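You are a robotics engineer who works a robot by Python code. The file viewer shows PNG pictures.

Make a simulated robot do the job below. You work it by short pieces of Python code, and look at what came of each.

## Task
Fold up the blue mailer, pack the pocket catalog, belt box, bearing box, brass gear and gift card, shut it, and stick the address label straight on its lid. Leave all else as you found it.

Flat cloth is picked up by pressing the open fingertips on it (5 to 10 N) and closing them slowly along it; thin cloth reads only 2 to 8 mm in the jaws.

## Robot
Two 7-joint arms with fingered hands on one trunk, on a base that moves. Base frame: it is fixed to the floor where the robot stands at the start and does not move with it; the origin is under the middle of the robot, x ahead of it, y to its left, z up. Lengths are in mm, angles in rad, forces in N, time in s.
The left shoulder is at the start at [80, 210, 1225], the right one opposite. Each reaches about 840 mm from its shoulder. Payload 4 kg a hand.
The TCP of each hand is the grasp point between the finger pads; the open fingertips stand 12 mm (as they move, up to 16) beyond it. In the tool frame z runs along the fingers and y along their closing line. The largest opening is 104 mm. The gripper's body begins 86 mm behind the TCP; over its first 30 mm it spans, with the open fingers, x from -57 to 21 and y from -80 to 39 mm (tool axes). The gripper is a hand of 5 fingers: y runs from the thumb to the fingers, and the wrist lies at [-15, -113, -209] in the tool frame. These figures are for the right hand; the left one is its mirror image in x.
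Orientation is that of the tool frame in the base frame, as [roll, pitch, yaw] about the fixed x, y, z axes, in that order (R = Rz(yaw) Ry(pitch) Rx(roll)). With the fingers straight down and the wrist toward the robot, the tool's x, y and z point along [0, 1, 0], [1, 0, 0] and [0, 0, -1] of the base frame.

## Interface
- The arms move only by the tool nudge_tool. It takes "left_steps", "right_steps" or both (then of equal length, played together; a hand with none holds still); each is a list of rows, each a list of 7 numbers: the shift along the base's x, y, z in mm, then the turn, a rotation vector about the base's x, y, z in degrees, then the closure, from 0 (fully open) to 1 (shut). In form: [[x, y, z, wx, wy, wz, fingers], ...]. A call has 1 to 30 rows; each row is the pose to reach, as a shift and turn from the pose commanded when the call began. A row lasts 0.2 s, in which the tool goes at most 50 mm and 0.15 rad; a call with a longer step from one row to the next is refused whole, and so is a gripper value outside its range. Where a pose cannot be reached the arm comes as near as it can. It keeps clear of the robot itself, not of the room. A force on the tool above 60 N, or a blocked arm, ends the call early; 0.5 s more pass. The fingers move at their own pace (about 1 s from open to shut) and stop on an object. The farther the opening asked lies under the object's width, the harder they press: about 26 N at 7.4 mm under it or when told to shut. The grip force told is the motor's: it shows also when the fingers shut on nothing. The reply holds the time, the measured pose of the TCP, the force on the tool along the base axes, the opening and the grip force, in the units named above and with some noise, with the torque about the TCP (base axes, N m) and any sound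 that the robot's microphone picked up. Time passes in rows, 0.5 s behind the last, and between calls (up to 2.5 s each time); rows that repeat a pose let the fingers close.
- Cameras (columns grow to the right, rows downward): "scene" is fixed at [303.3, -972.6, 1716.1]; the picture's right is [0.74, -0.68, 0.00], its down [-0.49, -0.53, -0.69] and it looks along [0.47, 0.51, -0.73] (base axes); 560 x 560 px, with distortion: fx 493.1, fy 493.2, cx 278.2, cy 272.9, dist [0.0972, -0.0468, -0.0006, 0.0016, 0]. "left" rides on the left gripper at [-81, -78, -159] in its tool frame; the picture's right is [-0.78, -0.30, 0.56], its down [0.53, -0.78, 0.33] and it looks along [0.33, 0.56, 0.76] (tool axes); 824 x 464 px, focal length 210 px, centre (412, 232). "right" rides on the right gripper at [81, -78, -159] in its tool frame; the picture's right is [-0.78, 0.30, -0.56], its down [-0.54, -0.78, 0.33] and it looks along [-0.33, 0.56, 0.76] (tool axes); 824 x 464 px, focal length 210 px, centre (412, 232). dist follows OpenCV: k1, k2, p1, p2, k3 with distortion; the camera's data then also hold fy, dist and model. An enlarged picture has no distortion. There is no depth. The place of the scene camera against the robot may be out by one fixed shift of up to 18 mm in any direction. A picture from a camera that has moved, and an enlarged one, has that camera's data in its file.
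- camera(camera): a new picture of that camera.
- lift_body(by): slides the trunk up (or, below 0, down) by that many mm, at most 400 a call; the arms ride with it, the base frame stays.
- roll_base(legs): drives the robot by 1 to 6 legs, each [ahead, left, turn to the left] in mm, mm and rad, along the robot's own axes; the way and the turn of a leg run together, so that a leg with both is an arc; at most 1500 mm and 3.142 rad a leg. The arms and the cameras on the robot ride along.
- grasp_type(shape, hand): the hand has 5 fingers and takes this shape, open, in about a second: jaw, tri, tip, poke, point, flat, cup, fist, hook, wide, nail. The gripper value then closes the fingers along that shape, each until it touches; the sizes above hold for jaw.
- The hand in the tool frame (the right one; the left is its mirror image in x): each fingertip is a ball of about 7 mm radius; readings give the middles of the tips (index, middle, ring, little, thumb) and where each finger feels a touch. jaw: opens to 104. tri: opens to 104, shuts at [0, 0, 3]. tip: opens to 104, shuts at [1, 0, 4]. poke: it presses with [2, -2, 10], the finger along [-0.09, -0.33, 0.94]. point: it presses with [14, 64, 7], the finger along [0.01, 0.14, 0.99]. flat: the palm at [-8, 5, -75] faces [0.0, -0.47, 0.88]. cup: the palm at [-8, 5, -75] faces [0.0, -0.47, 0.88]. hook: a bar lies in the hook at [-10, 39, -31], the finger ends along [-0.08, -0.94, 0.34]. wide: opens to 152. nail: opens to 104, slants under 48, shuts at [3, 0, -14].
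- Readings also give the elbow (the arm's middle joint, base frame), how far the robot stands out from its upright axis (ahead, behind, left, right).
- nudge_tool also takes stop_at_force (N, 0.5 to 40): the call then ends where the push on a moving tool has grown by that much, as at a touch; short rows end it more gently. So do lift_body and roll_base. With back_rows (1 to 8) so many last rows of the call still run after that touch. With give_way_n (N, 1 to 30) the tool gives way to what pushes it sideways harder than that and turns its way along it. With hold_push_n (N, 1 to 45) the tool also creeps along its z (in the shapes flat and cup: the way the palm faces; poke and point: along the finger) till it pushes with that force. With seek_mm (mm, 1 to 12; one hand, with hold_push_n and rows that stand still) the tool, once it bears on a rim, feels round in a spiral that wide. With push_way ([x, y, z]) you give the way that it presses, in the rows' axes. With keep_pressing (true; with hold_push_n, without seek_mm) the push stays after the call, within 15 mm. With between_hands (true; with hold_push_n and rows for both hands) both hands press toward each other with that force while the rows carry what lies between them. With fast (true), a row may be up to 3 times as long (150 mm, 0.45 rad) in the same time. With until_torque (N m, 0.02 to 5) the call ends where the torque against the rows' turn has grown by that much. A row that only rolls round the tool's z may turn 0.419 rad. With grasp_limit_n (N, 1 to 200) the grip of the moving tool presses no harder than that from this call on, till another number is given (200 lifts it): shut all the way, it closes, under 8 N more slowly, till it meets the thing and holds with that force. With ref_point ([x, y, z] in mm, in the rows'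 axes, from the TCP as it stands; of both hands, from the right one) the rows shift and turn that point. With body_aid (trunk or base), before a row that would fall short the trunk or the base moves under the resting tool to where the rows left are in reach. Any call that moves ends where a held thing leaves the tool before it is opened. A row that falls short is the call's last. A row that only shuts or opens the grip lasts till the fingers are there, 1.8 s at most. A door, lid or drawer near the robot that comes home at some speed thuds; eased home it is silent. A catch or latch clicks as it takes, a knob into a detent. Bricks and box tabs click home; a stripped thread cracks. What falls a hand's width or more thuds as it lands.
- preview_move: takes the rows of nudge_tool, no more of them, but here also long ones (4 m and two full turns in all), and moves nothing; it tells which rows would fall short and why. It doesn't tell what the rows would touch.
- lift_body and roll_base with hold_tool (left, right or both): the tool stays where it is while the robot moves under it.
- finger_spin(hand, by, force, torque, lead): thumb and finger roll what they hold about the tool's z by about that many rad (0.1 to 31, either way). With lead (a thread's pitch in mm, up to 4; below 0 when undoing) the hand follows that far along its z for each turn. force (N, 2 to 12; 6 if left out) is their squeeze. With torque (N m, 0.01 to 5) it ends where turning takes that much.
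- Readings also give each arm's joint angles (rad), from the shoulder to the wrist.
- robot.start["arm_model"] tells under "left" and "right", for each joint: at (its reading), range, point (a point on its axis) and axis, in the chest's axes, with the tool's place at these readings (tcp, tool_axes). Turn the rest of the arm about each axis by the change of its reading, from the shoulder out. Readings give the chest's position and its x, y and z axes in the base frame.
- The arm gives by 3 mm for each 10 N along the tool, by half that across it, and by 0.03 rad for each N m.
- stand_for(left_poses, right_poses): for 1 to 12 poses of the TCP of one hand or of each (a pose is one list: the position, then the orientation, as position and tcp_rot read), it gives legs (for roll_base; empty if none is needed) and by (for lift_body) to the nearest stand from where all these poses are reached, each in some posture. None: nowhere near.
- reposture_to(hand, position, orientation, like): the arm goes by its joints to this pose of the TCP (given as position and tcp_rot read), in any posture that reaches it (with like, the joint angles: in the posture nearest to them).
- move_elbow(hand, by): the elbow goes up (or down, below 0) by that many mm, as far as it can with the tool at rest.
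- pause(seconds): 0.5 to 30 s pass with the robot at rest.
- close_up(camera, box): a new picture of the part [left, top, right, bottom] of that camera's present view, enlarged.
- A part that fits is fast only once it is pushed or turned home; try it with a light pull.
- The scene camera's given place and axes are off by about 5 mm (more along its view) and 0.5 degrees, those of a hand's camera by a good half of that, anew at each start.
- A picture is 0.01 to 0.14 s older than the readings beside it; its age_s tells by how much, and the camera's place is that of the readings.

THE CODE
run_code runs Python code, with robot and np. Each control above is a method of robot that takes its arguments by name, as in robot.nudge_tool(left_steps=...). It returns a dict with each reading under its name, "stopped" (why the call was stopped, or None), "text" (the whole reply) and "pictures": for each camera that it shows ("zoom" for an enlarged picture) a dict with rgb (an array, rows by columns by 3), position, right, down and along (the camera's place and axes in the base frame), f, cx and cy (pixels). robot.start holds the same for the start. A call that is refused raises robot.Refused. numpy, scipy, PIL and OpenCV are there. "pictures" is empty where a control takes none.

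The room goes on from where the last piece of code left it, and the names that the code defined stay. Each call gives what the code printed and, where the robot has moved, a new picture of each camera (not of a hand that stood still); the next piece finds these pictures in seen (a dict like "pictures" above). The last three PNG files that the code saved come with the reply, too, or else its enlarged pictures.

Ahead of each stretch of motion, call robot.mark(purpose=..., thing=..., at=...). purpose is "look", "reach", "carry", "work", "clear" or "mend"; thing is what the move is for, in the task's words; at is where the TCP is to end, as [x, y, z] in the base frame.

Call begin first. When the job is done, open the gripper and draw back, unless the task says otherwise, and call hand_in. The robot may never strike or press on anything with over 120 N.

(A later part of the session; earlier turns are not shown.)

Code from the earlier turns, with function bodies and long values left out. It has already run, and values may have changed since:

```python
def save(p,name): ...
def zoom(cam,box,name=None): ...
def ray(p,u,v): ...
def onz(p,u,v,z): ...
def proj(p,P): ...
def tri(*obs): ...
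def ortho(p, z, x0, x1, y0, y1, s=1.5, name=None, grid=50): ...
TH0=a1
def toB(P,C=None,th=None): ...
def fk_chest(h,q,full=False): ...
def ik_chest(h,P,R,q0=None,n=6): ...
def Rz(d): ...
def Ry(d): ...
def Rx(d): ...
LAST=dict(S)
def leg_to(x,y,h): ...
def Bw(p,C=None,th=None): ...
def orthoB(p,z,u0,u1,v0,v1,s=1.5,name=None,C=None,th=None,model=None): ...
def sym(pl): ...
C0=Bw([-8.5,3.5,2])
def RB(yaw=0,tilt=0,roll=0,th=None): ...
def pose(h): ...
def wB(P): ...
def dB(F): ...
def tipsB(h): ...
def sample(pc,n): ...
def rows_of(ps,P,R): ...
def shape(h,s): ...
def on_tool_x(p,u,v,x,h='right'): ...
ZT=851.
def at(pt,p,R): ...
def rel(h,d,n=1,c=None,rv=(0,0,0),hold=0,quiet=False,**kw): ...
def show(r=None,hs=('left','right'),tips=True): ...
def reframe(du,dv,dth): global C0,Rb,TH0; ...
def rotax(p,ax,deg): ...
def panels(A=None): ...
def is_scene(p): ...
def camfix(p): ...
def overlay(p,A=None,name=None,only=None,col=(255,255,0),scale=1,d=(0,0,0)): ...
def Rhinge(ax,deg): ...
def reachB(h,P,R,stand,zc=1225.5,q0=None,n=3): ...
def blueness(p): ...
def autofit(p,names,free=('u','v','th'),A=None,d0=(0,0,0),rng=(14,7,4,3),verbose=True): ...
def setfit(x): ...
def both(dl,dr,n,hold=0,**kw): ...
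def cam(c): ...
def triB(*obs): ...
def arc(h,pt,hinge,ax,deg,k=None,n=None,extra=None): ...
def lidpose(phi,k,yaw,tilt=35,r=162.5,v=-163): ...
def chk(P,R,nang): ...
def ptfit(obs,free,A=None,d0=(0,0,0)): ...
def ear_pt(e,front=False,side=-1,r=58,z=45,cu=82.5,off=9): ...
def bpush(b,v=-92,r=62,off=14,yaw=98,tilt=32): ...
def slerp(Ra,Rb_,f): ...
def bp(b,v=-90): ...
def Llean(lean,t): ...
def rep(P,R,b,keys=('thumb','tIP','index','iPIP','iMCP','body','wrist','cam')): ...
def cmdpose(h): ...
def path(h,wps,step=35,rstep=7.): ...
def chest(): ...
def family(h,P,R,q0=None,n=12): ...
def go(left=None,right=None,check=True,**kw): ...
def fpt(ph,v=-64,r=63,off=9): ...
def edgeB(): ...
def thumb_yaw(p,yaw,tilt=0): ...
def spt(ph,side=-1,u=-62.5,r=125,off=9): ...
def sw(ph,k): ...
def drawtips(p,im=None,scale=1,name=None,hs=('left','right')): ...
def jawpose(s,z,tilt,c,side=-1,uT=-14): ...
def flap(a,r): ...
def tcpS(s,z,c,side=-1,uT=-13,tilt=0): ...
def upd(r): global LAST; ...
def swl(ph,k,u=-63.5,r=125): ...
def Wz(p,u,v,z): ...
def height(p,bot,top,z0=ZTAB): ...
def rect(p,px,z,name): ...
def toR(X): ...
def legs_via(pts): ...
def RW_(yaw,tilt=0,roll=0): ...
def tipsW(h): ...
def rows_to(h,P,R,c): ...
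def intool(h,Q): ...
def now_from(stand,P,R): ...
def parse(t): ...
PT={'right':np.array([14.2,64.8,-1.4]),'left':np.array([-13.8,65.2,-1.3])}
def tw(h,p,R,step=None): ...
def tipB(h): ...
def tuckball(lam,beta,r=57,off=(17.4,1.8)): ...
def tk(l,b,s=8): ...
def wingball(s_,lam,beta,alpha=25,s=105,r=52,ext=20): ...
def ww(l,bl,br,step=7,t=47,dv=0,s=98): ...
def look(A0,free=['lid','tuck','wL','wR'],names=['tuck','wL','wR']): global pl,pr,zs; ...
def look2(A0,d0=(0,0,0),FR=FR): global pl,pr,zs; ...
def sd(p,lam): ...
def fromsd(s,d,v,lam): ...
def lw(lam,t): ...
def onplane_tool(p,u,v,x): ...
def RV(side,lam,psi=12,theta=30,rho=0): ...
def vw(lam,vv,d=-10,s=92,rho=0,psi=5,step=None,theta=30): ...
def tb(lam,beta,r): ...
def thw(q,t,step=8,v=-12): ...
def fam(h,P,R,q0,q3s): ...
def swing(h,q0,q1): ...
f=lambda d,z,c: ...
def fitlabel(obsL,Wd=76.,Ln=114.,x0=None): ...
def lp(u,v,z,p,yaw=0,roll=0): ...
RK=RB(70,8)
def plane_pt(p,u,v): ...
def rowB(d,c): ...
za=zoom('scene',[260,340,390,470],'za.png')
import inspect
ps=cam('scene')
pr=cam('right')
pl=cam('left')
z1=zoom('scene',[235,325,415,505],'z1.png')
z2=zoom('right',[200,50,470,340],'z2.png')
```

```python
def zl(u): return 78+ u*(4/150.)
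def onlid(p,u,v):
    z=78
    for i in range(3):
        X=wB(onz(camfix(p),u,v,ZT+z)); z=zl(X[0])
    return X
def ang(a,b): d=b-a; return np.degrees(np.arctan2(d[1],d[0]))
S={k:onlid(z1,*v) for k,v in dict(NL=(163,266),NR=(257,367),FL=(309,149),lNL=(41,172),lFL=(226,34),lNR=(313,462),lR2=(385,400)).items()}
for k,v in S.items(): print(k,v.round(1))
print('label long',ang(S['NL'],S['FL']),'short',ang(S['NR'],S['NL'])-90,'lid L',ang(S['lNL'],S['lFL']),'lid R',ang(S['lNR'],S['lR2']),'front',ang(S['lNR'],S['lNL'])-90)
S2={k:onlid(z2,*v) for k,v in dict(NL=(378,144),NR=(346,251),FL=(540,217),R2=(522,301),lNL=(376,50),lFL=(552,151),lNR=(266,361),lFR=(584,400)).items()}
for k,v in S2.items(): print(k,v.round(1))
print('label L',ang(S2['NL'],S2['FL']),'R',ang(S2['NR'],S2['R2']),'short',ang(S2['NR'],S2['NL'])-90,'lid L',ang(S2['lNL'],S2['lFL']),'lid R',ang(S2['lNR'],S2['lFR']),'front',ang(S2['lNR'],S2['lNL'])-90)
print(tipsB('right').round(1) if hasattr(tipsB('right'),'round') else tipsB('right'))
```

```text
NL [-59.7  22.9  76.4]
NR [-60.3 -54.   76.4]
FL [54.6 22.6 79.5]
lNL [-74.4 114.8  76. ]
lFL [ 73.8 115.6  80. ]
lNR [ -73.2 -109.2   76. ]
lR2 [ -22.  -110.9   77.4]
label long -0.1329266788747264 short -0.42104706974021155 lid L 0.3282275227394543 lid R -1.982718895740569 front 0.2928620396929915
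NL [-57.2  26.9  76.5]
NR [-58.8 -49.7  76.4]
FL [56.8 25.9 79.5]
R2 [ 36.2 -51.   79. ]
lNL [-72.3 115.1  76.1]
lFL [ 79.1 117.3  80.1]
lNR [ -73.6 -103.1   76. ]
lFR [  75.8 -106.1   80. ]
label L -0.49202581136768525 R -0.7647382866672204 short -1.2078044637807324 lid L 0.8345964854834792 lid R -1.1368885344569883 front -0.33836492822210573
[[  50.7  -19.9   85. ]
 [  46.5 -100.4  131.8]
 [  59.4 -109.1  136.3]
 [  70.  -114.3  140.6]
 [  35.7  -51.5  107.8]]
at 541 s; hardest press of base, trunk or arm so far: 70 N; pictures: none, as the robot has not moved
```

```python
show(None,['right'])
print(wB(cmdpose('right')[0]),wB(pose('right')[0]))
for p in [(-2,-15,82),(-46,10,80),(-46,-41,80),(42,-41,83),(42,10,83)]:
    go(right=[tw('right',p,RK)],preview=True)
robot.mark(purpose='work',thing='address label',at=[float(x) for x in at(PT['right'],(-2,-15,84),RK)])
r=go(right=[tw('right',(48,-19.5,96),RK,12),tw('right',(3,-15,96),RK,25),tw('right',(-2,-15,90),RK,8)])
if not r['stopped']:
    r=rel('right',(0,0,-10),n=7,stop_at_force=6)
    print(wB(cmdpose('right')[0]))
```

```text
right B [ 42.7 -82.7  76.1] F [-0.9 -0.7  4. ] gap 0.0 grip 0.0 q [-0.099, 1.396, -1.717, 0.339, -0.709, 1.028, 1.815] elb [-279. -297.  334.]
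   tips [[50.7, -19.9, 85.0], [46.5, -100.4, 131.8], [59.4, -109.1, 136.3], [70.0, -114.3, 140.6], [35.7, -51.5, 107.8]]
[ 42.87 -82.49  74.89] [ 42.71 -82.68  76.1 ]
preview n=2: every row is in reach
preview n=3: every row is in reach
preview n=3: every row is in reach
preview n=1: every row is in reach
preview n=1: every row is in reach
t 542.6 stopped:  {'text': "t: 542.6\nleft_position: [526.7, -680.6, 1008.3]\nleft_tcp_rot: [1.893, -0.1, 1.54]\nleft_wrist_force: [0.2, 0.6, 0.4]\nleft_ft_torque: [0.0, -0.02, 0.03]\nleft_finger_gap: 30.2\nleft_grip_force: 0.1\nleft_shape: jaw\nleft_fingertips: [[-5.7, 21.8, 3.4], [11.0, 22.7, 4.2], [27.9, 23.1, 0.2], [43.2, 24.7, -11.8], [-0.8, -23.5, 2.9]]\nleft_joint angles: [1.395, 0.492, -2.494, 1.885, 1.513, 1.393, -1.522]\nleft_elbow: [248.7, -358.0, 978.9]\nright_position: [637.8, -772.4, 929.6]\nright_tcp_rot: [3.007, 0.0, 2.756]\nright_wrist_force: [0.1, -0.2, -0.1]\nright_ft_torque: [-0.01, 0.02, -0.01]\nright_finger_gap: 96.2\nright_grip_force: 0.1\nright_shape: point\nright_fingertips: [[14.3, 62.3, 0.1], [-9.8, -7.0, -57.3], [-24.9, -10.0, -62.3], [-36.7, -10.6, -66.7], [17.4, 31.1, -27.5]]\nright_joint angles: [0.131, 1.447, -1.805, 0.824, -0.785, 0.836, 2.009]\nright_elbow: [337.7, -1044.2, 1198.1]\nright joints allow a turn about the tool's z of: [0.698, -0.524]\ntrunk travel left (down, up): [-608.0, 232.0]\nrobot x, y, heading: [57.9, -679.6, -0.284]\nstands out: [648.0, 270.0, 438.0, 339.0]\nchest position: [58.6, -681.1, 1233.5]\nchest axes: [[0.9601, -0.2795, -0.0027], [0.2795, 0.9601, -0.0005], [0.0027, -0.0003, 1.0]]\nhardest press of base, trunk or arm so far: 70 N\nstops so far: 1", 't': 542.6, 'left_position': [526.7, -680.6, 1008.3], 'left_tcp_rot': [1.893, -0.1, 1.54], 'left_wrist_force': [0.2, 0.6, 0.4],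 'left_ft_torque': [0.0, -0.02, 0.03], 'left_finger_gap': 30.2, 'left_grip_force': 0.1, 'left_shape': 'jaw', 'left_fingertips': [[-5.7, 21.8, 3.4], [11.0, 22.7, 4.2], [27.9, 23.1, 0.2], [43.2, 24.7, -11.8], [-0.8, -23.5, 2.9]], 'left_joint angles': [1.395, 0.492, -2.494, 1.885, 1.513, 1.393, -1.522], 'left_elbow': [248.7, -358.0, 978.9], 'right_position': [637.8, -772.4, 929.6], 'right_tcp_rot': [3.007, 0.0, 2.756], 'right_wrist_force': [0.1, -0.2, -0.1], 'right_ft_torque': [-0.01, 0.02, -0.01], 'right_finger_gap': 96.2, 'right_grip_force': 0.1, 'right_shape': 'point', 'right_fingertips': [[14.3, 62.3, 0.1], [-9.8, -7.0, -57.3], [-24.9, -10.0, -62.3], [-36.7, -10.6, -66.7], [17.4, 31.1, -27.5]], 'right_joint angles': [0.131, 1.447, -1.805, 0.824, -0.785, 0.836, 2.009], 'right_elbow': [337.7, -1044.2, 1198.1], 'trunk travel left (down, up)': [-608.0, 232.0], 'robot x, y, heading': [57.9, -679.6, -0.284], 'stands out': [648.0, 270.0, 438.0, 339.0], 'chest position': [58.6, -681.1, 1233.5], 'chest axes': [[0.9601, -0.2795, -0.0027], [0.2795, 0.9601, -0.0005], [0.0027, -0.0003, 1.0]], 'hardest press of base, trunk or arm so far': '70 N', 'stops so far': 1}
right B [-10.7 -79.5  78.6] F [ 0.1 -0.2 -0.1] gap 96.2 grip 0.1 q [0.131, 1.447, -1.805, 0.824, -0.785, 0.836, 2.009] elb [-300. -363.  347.]
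   tips [[-3.1, -16.5, 86.9], [-6.4, -96.6, 134.4], [6.6, -105.1, 139.0], [17.3, -110.2, 143.3], [-17.8, -48.0, 110.0]]
t 544.8 stopped: stopped in row 7 (right hand): the force on the tool changed by as much as was asked; the commanded pose now l {'text': "t: 544.8\nleft_position: [525.2, -682.3, 1008.4]\nleft_tcp_rot: [1.893, -0.1, 1.538]\nleft_wrist_force: [-0.3, -0.5, 0.3]\nleft_ft_torque: [-0.02, -0.01, 0.0]\nleft_finger_gap: 30.2\nleft_grip_force: 0.1\nleft_shape: jaw\nleft_fingertips: [[-5.7, 21.8, 3.4], [11.0, 22.7, 4.2], [27.9, 23.1, 0.2], [43.2, 24.7, -11.8], [-0.8, -23.5, 2.9]]\nleft_joint angles: [1.395, 0.492, -2.494, 1.883, 1.513, 1.393, -1.522]\nleft_elbow: [248.7, -358.0, 978.9]\nright_position: [636.9, -771.6, 925.1]\nright_tcp_rot: [2.995, -0.003, 2.753]\nright_wrist_force: [0.1, 0.5, 2.4]\nright_ft_torque: [0.12, -0.04, 0.01]\nright_finger_gap: 96.2\nright_grip_force: 0.1\nright_shape: point\nright_fingertips: [[13.6, 63.0, 0.0], [-9.8, -7.0, -57.3], [-24.9, -10.0, -62.3], [-36.7, -10.6, -66.7], [17.4, 31.1, -27.5]]\nright_touch: [[13.6, 62.5, 4.4], -, -, -, -]\nright_joint angles: [0.136, 1.429, -1.799, 0.824, -0.782, 0.827, 1.993]\nright_elbow: [337.4, -1041.9, 1193.7]\nright joints allow a turn about the tool's z of: [0.698, -0.524]\ntrunk travel left (down, up): [-608.0, 232.0]\nrobot x, y, heading: [57.9, -679.6, -0.284]\nstands out: [647.0, 270.0, 437.0, 341.0]\nchest position: [58.6, -682.0, 1233.7]\nchest axes: [[0.9602, -0.2794, -0.0022], [0.2794, 0.9602, -0.0003], [0.0022, -0.0003, 1.0]]\nhardest press of base, trunk or arm so far: 70 N\nstops so far: 1\nstopped in row 7 (right hand): the force on the tool changed by as much as was asked; the commanded pose now lies on the row's line, as far along as the tool got", 't': 544.8, 'left_position':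 [525.2, -682.3, 1008.4], 'left_tcp_rot': [1.893, -0.1, 1.538], 'left_wrist_force': [-0.3, -0.5, 0.3], 'left_ft_torque': [-0.02, -0.01, 0.0], 'left_finger_gap': 30.2, 'left_grip_force': 0.1, 'left_shape': 'jaw', 'left_fingertips': [[-5.7, 21.8, 3.4], [11.0, 22.7, 4.2], [27.9, 23.1, 0.2], [43.2, 24.7, -11.8], [-0.8, -23.5, 2.9]], 'left_joint angles': [1.395, 0.492, -2.494, 1.883, 1.513, 1.393, -1.522], 'left_elbow': [248.7, -358.0, 978.9], 'right_position': [636.9, -771.6, 925.1], 'right_tcp_rot': [2.995, -0.003, 2.753], 'right_wrist_force': [0.1, 0.5, 2.4], 'right_ft_torque': [0.12, -0.04, 0.01], 'right_finger_gap': 96.2, 'right_grip_force': 0.1, 'right_shape': 'point', 'right_fingertips': [[13.6, 63.0, 0.0], [-9.8, -7.0, -57.3], [-24.9, -10.0, -62.3], [-36.7, -10.6, -66.7], [17.4, 31.1, -27.5]], 'right_touch': [[13.6, 62.5, 4.4], None, None, None, None], 'right_joint angles': [0.136, 1.429, -1.799, 0.824, -0.782, 0.827, 1.993], 'right_elbow': [337.4, -1041.9, 1193.7], 'trunk travel left (down, up)': [-608.0, 232.0], 'robot x, y, heading': [57.9, -679.6, -0.284], 'stands out': [647.0, 270.0, 437.0, 341.0], 'chest position': [58.6, -682.0, 1233.7], 'chest axes': [[0.9602, -0.2794, -0.0022], [0.2794, 0.9602, -0.0003], [0.0022, -0.0003, 1.0]], 'hardest press of base, trunk or arm so far': '70 N', 'stops so far': 1}
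right B [-11.6 -78.7  74.1] F [0.1 0.5 2.4] gap 96.2 grip 0.1 q [0.136, 1.429, -1.799, 0.824, -0.782, 0.827, 1.993] elb [-300. -361.  343.]
   tips [[-3.0, -15.5, 83.3], [-7.5, -96.5, 129.7], [5.5, -105.1, 134.2], [16.2, -110.3, 138.4], [-18.7, -47.7, 105.9]]
[-11.58 -78.73  73.4 ]
at 545 s; hardest press of base, trunk or arm so far: 70 N; pictures: scene, right
```

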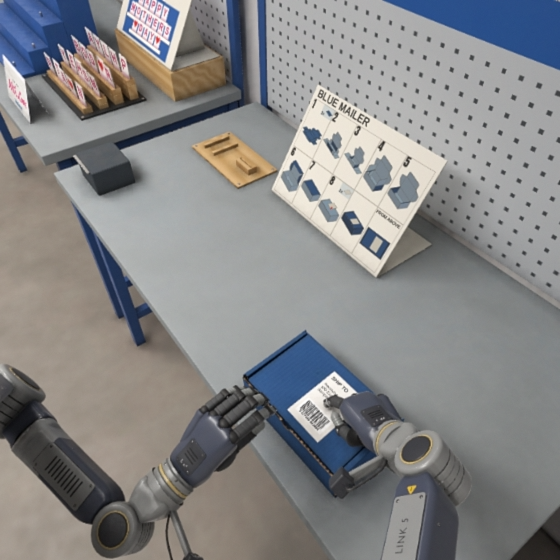

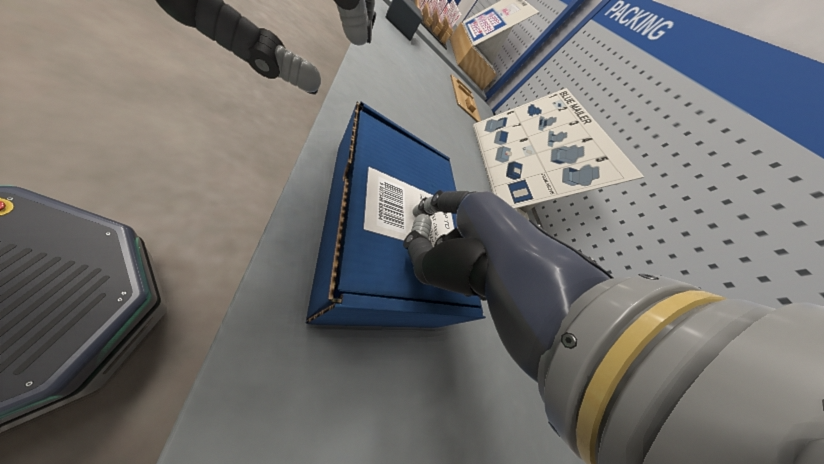

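```python
S=robot.start
def dab(u,v,depth=5.0):
    cur=tipB('right')
    zc=zl(u)+7
    d=np.array([u-cur[0],v-cur[1]]);d=d/np.linalg.norm(d)
    robot.mark(purpose='work',thing='address label',at=[float(x) for x in at(PT['right'],(u,v,zc-depth),RK)])
    return go(right=[tw('right',(cur[0]+2*d[0],cur[1]+2*d[1],96),RK,14),tw('right',(u-3*d[0],v-3*d[1],96),RK,28),tw('right',(u,v,zc+2),RK,9),tw('right',(u,v,zc-depth),RK,3.5)],hold=2,tips=False,quiet=True)
r=rel('right',(0,0,-2.5),n=1,hold=2,quiet=True)
print(r['stopped'],tipB('right').round(1),dB(LAST['right_wrist_force']).round(1))
for uv in [(-46,-40),(-46,10)]:
    if r['stopped']: break
    r=dab(*uv,depth=4.0)
    print(r['stopped'],tipB('right').round(1),dB(LAST['right_wrist_force']).round(1))
```

```text
None [ -3.5 -16.   82. ] [ 1.3 -0.8  6.2]
None [-47.7 -43.4  80.9] [-0.5 -1.4  3.7]
None [-46.3   8.5  82.2] [-0.8 -0.9  5.5]
at 549 s; hardest press of base, trunk or arm so far: 70 N; pictures: scene, right
```

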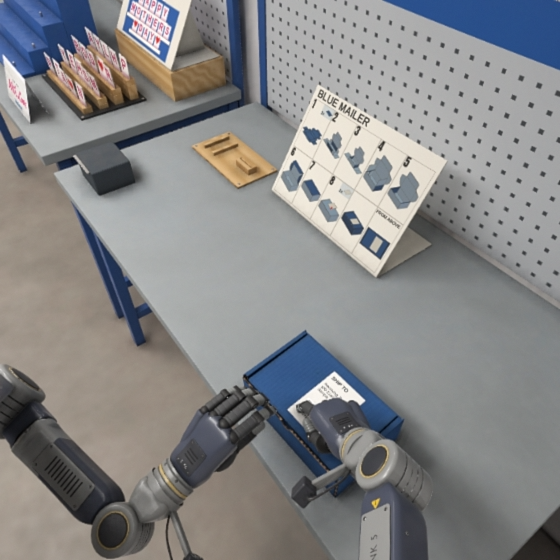

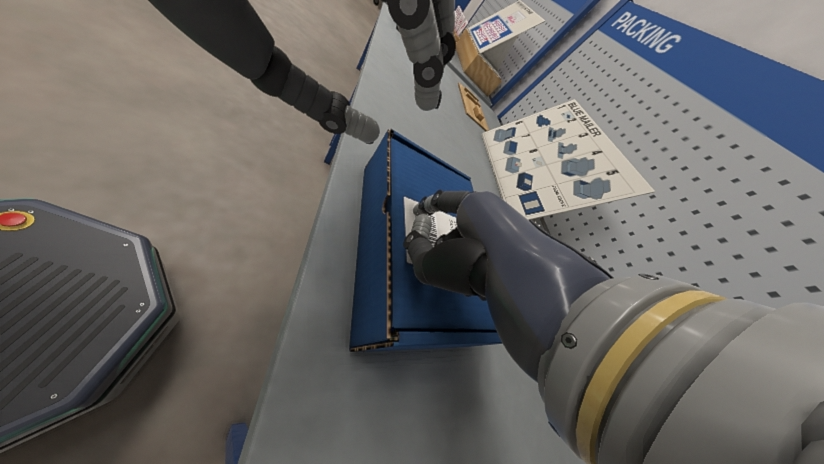

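```python
for uv in [(42,10),(42,-40)]:
    r=dab(*uv,depth=5.0)
    print(r['stopped'],tipB('right').round(1),dB(LAST['right_wrist_force']).round(1))
    if r['stopped']: break
PL,RL=cmdpose('left');PR,RR=cmdpose('right')
go(left=[(Bw((-230,130,190)),RL,0.)],right=[(Bw((20,-100,150)),RK,0.),(Bw((-90,-260,200)),RK,0.)],preview=True)
```

```text
None [41.8  9.6 84.9] [-2.  -0.3  6.9]
None [ 42.5 -41.3  83.7] [-1.6 -1.1  6.8]
preview n=9: left hand would fall short: row 4, 5, 6, 7, 8, 9 (row 4: joint 3, 6 at its end (1 is at the shoulder); short by 20.0 mm and 0.0 rad; another posture of the arm reaches the last pose; with body_aid the robot looks for a place from which the rows are in reach)
at 554 s; hardest press of base, trunk or arm so far: 70 N; pictures: scene, right
```

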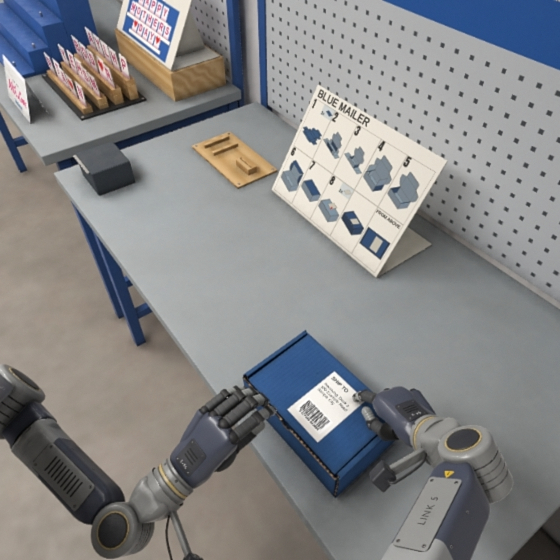

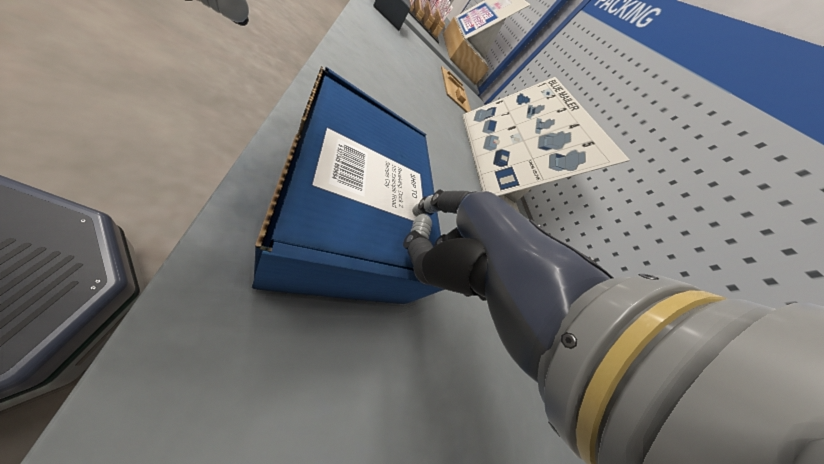

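```python
for pl_ in [(-170,60,240),(-160,100,240),(-150,120,260),(-180,30,250)]:
    print(pl_)
    go(left=[(Bw(pl_),RL,0.)],right=[(Bw((30,-106,130)),RK,0.),(Bw((-50,-190,210)),RK,0.)],preview=True)
```

```text
(-170, 60, 240)
preview n=6: every row is in reach
(-160, 100, 240)
preview n=6: left hand would fall short: row 5, 6 (row 5: joint 3 at its end (1 is at the shoulder); short by 11.0 mm and 0.0 rad; another posture of the arm reaches the last pose; with body_aid the robot looks for a place from which the rows are in reach)
(-150, 120, 260)
preview n=6: left hand would fall short: row 6 (row 6: joint 3 at its end (1 is at the shoulder); short by 26.0 mm and 0.0 rad; another posture of the arm reaches the last pose; with body_aid the robot looks for a place from which the rows are in reach)
(-180, 30, 250)
preview n=6: every row is in reach
at 554 s; hardest press of base, trunk or arm so far: 70 N; pictures: scene
```

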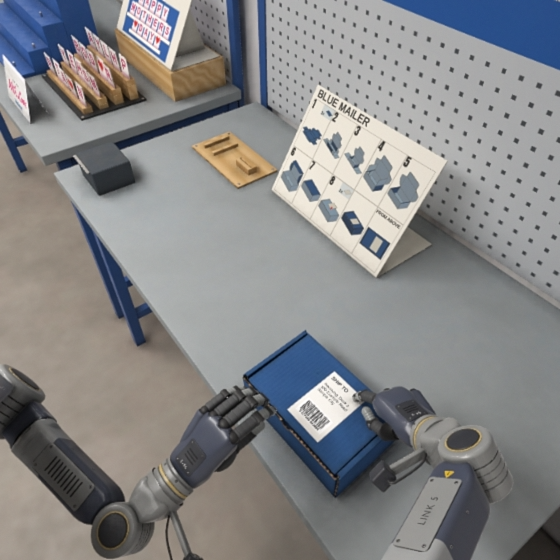

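```python
robot.mark(purpose='clear',thing='blue mailer',at=[float(x) for x in Bw((-40,-175,220))])
r=go(left=[(Bw((-170,60,240)),RL,0.)],right=[(Bw((32,-105,120)),RK,0.,25),(Bw((-40,-175,220)),RK,0.)],tips=False)
if not r['stopped']:
    r=shape('right','jaw');show(r,['left','right'],False)
print(LAST['right_elbow'])
z1=zoom('scene',[235,325,415,505],'z1.png')
```

```text
t 556.0 stopped:  {'hardest press of base, trunk or arm so far': '70 N', 'stops so far': 1}
left B [-168.9   60.2  239.7] F [-0.4 -0.6 -0.2] gap 104.0 grip 0.0 q [1.206, 0.841, -2.567, 2.283, 1.665, 1.733, -1.691] elb [-340.  373.  193.]
right B [ -41.1 -173.3  217.3] F [-0.2 -0.9 -0.1] gap 0.0 grip 0.0 q [0.435, 1.712, -1.702, 1.049, -0.716, 1.068, 2.079] elb [-350. -435.  425.]
t 556.9 stopped:  {'hardest press of base, trunk or arm so far': '70 N', 'stops so far': 1}
left B [-168.7   60.2  239.6] F [ 0.  -0.4 -0.1] gap 104.0 grip 0.0 q [1.206, 0.841, -2.567, 2.283, 1.665, 1.733, -1.691] elb [-340.  373.  193.]
right B [ -40.9 -173.3  217.1] F [-0.1 -0.  -0.2] gap 95.6 grip 0.0 q [0.433, 1.712, -1.702, 1.049, -0.716, 1.068, 2.079] elb [-350. -435.  425.]
[285.0, -1114.4, 1276.4]
at 557 s; hardest press of base, trunk or arm so far: 70 N; pictures: scene, right, left, z1.png
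```

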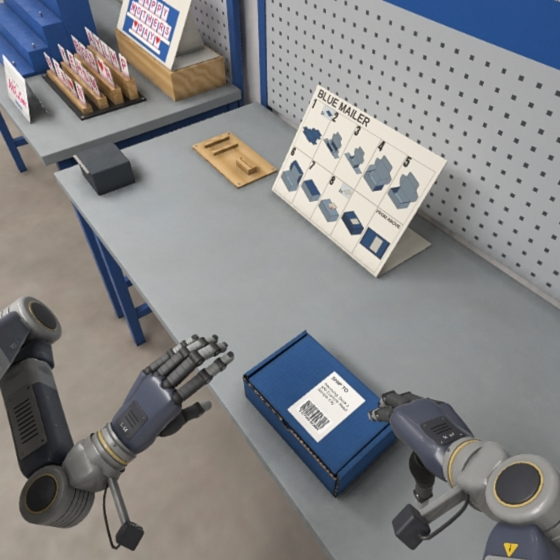

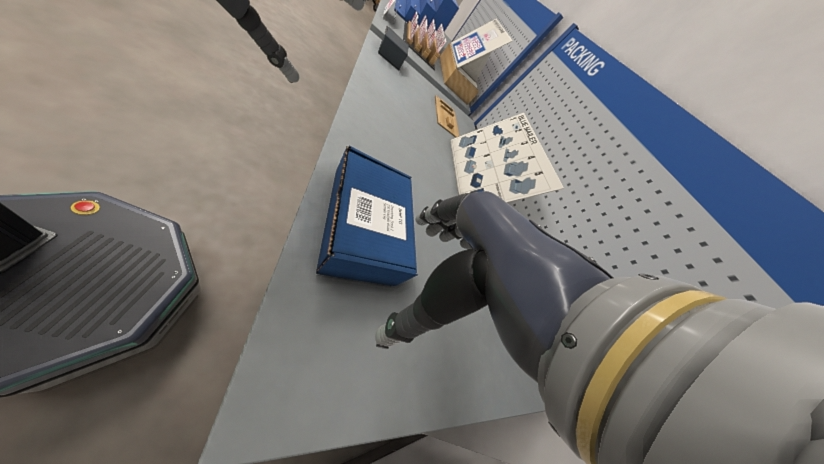

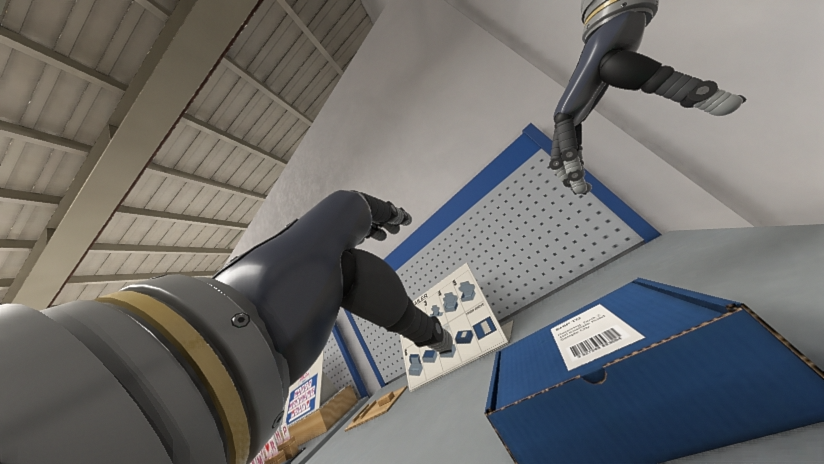

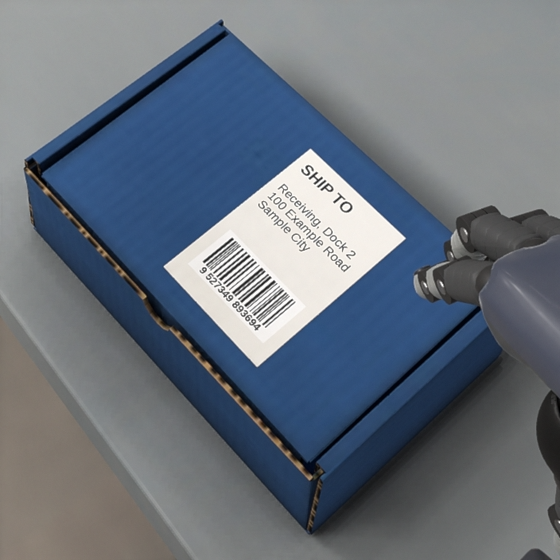

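```python
from PIL import Image
LB={k:onlid(z1,*v) for k,v in dict(NL=(163,266),NR=(257,367),FL=(309,149),FR=(406,240)).items()}
print({k:v.round(1) for k,v in LB.items()},np.mean(list(LB.values()),0).round(1))
print(ang(LB['NL'],LB['FL']),ang(LB['NR'],LB['FR']),ang(LB['NR'],LB['NL'])-90,ang(LB['FR'],LB['FL'])-90)
a=robot.start['pictures']['scene']['rgb'];b=cam('scene')['rgb']
Image.fromarray(np.hstack([np.array(a,dtype=np.uint8),np.array(b,dtype=np.uint8)])).save('cmp.png')
z2=zoom('left',[470,250,824,464],'z2.png')
z3=zoom('right',[270,135,470,295],'z3.png')
```

```text
{'NL': array([-59.7,  22.9,  76.4]), 'NR': array([-60.3, -54. ,  76.4]), 'FL': array([54.6, 22.6, 79.5]), 'FR': array([ 54.2, -55.2,  79.4])} [ -2.8 -15.9  77.9]
-0.1329266788747264 -0.6256055774043937 -0.42104706974021155 -0.30710216173336846
at 557 s; hardest press of base, trunk or arm so far: 70 N; pictures: cmp.png, z2.png, z3.png
```

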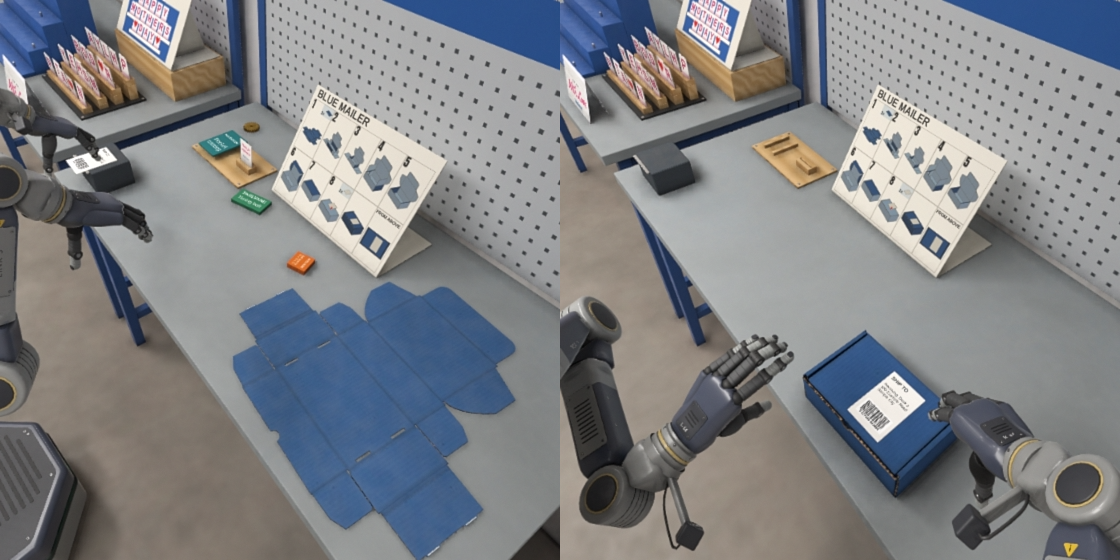

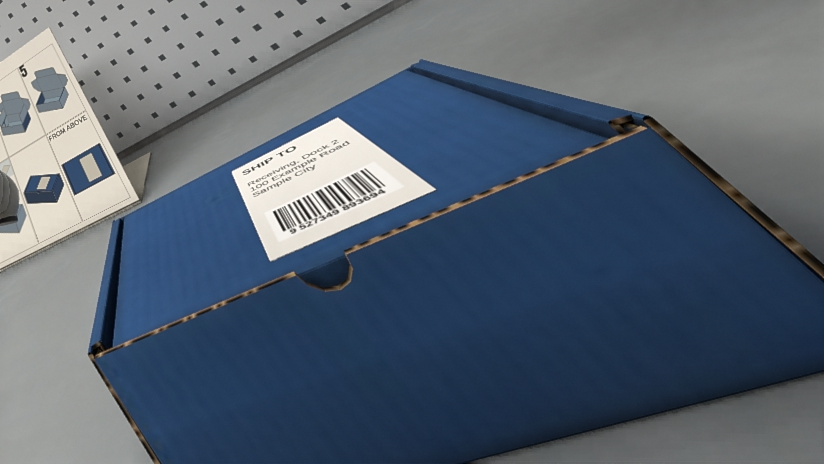

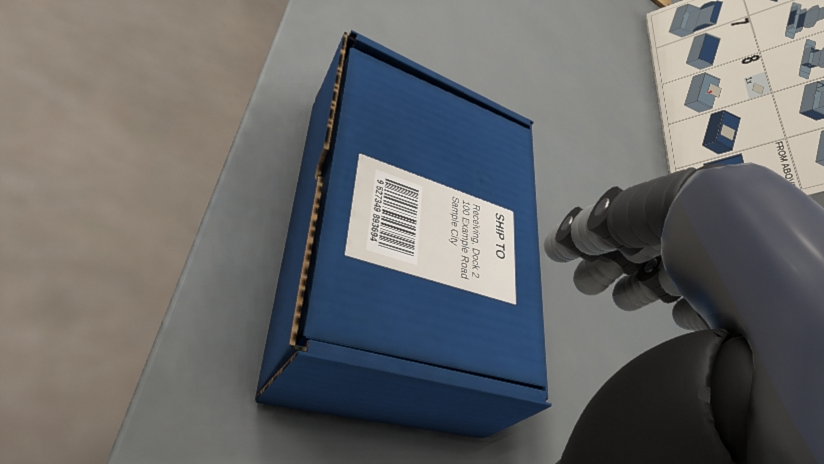

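Request:
hand_in()

```text
Handed in.
```

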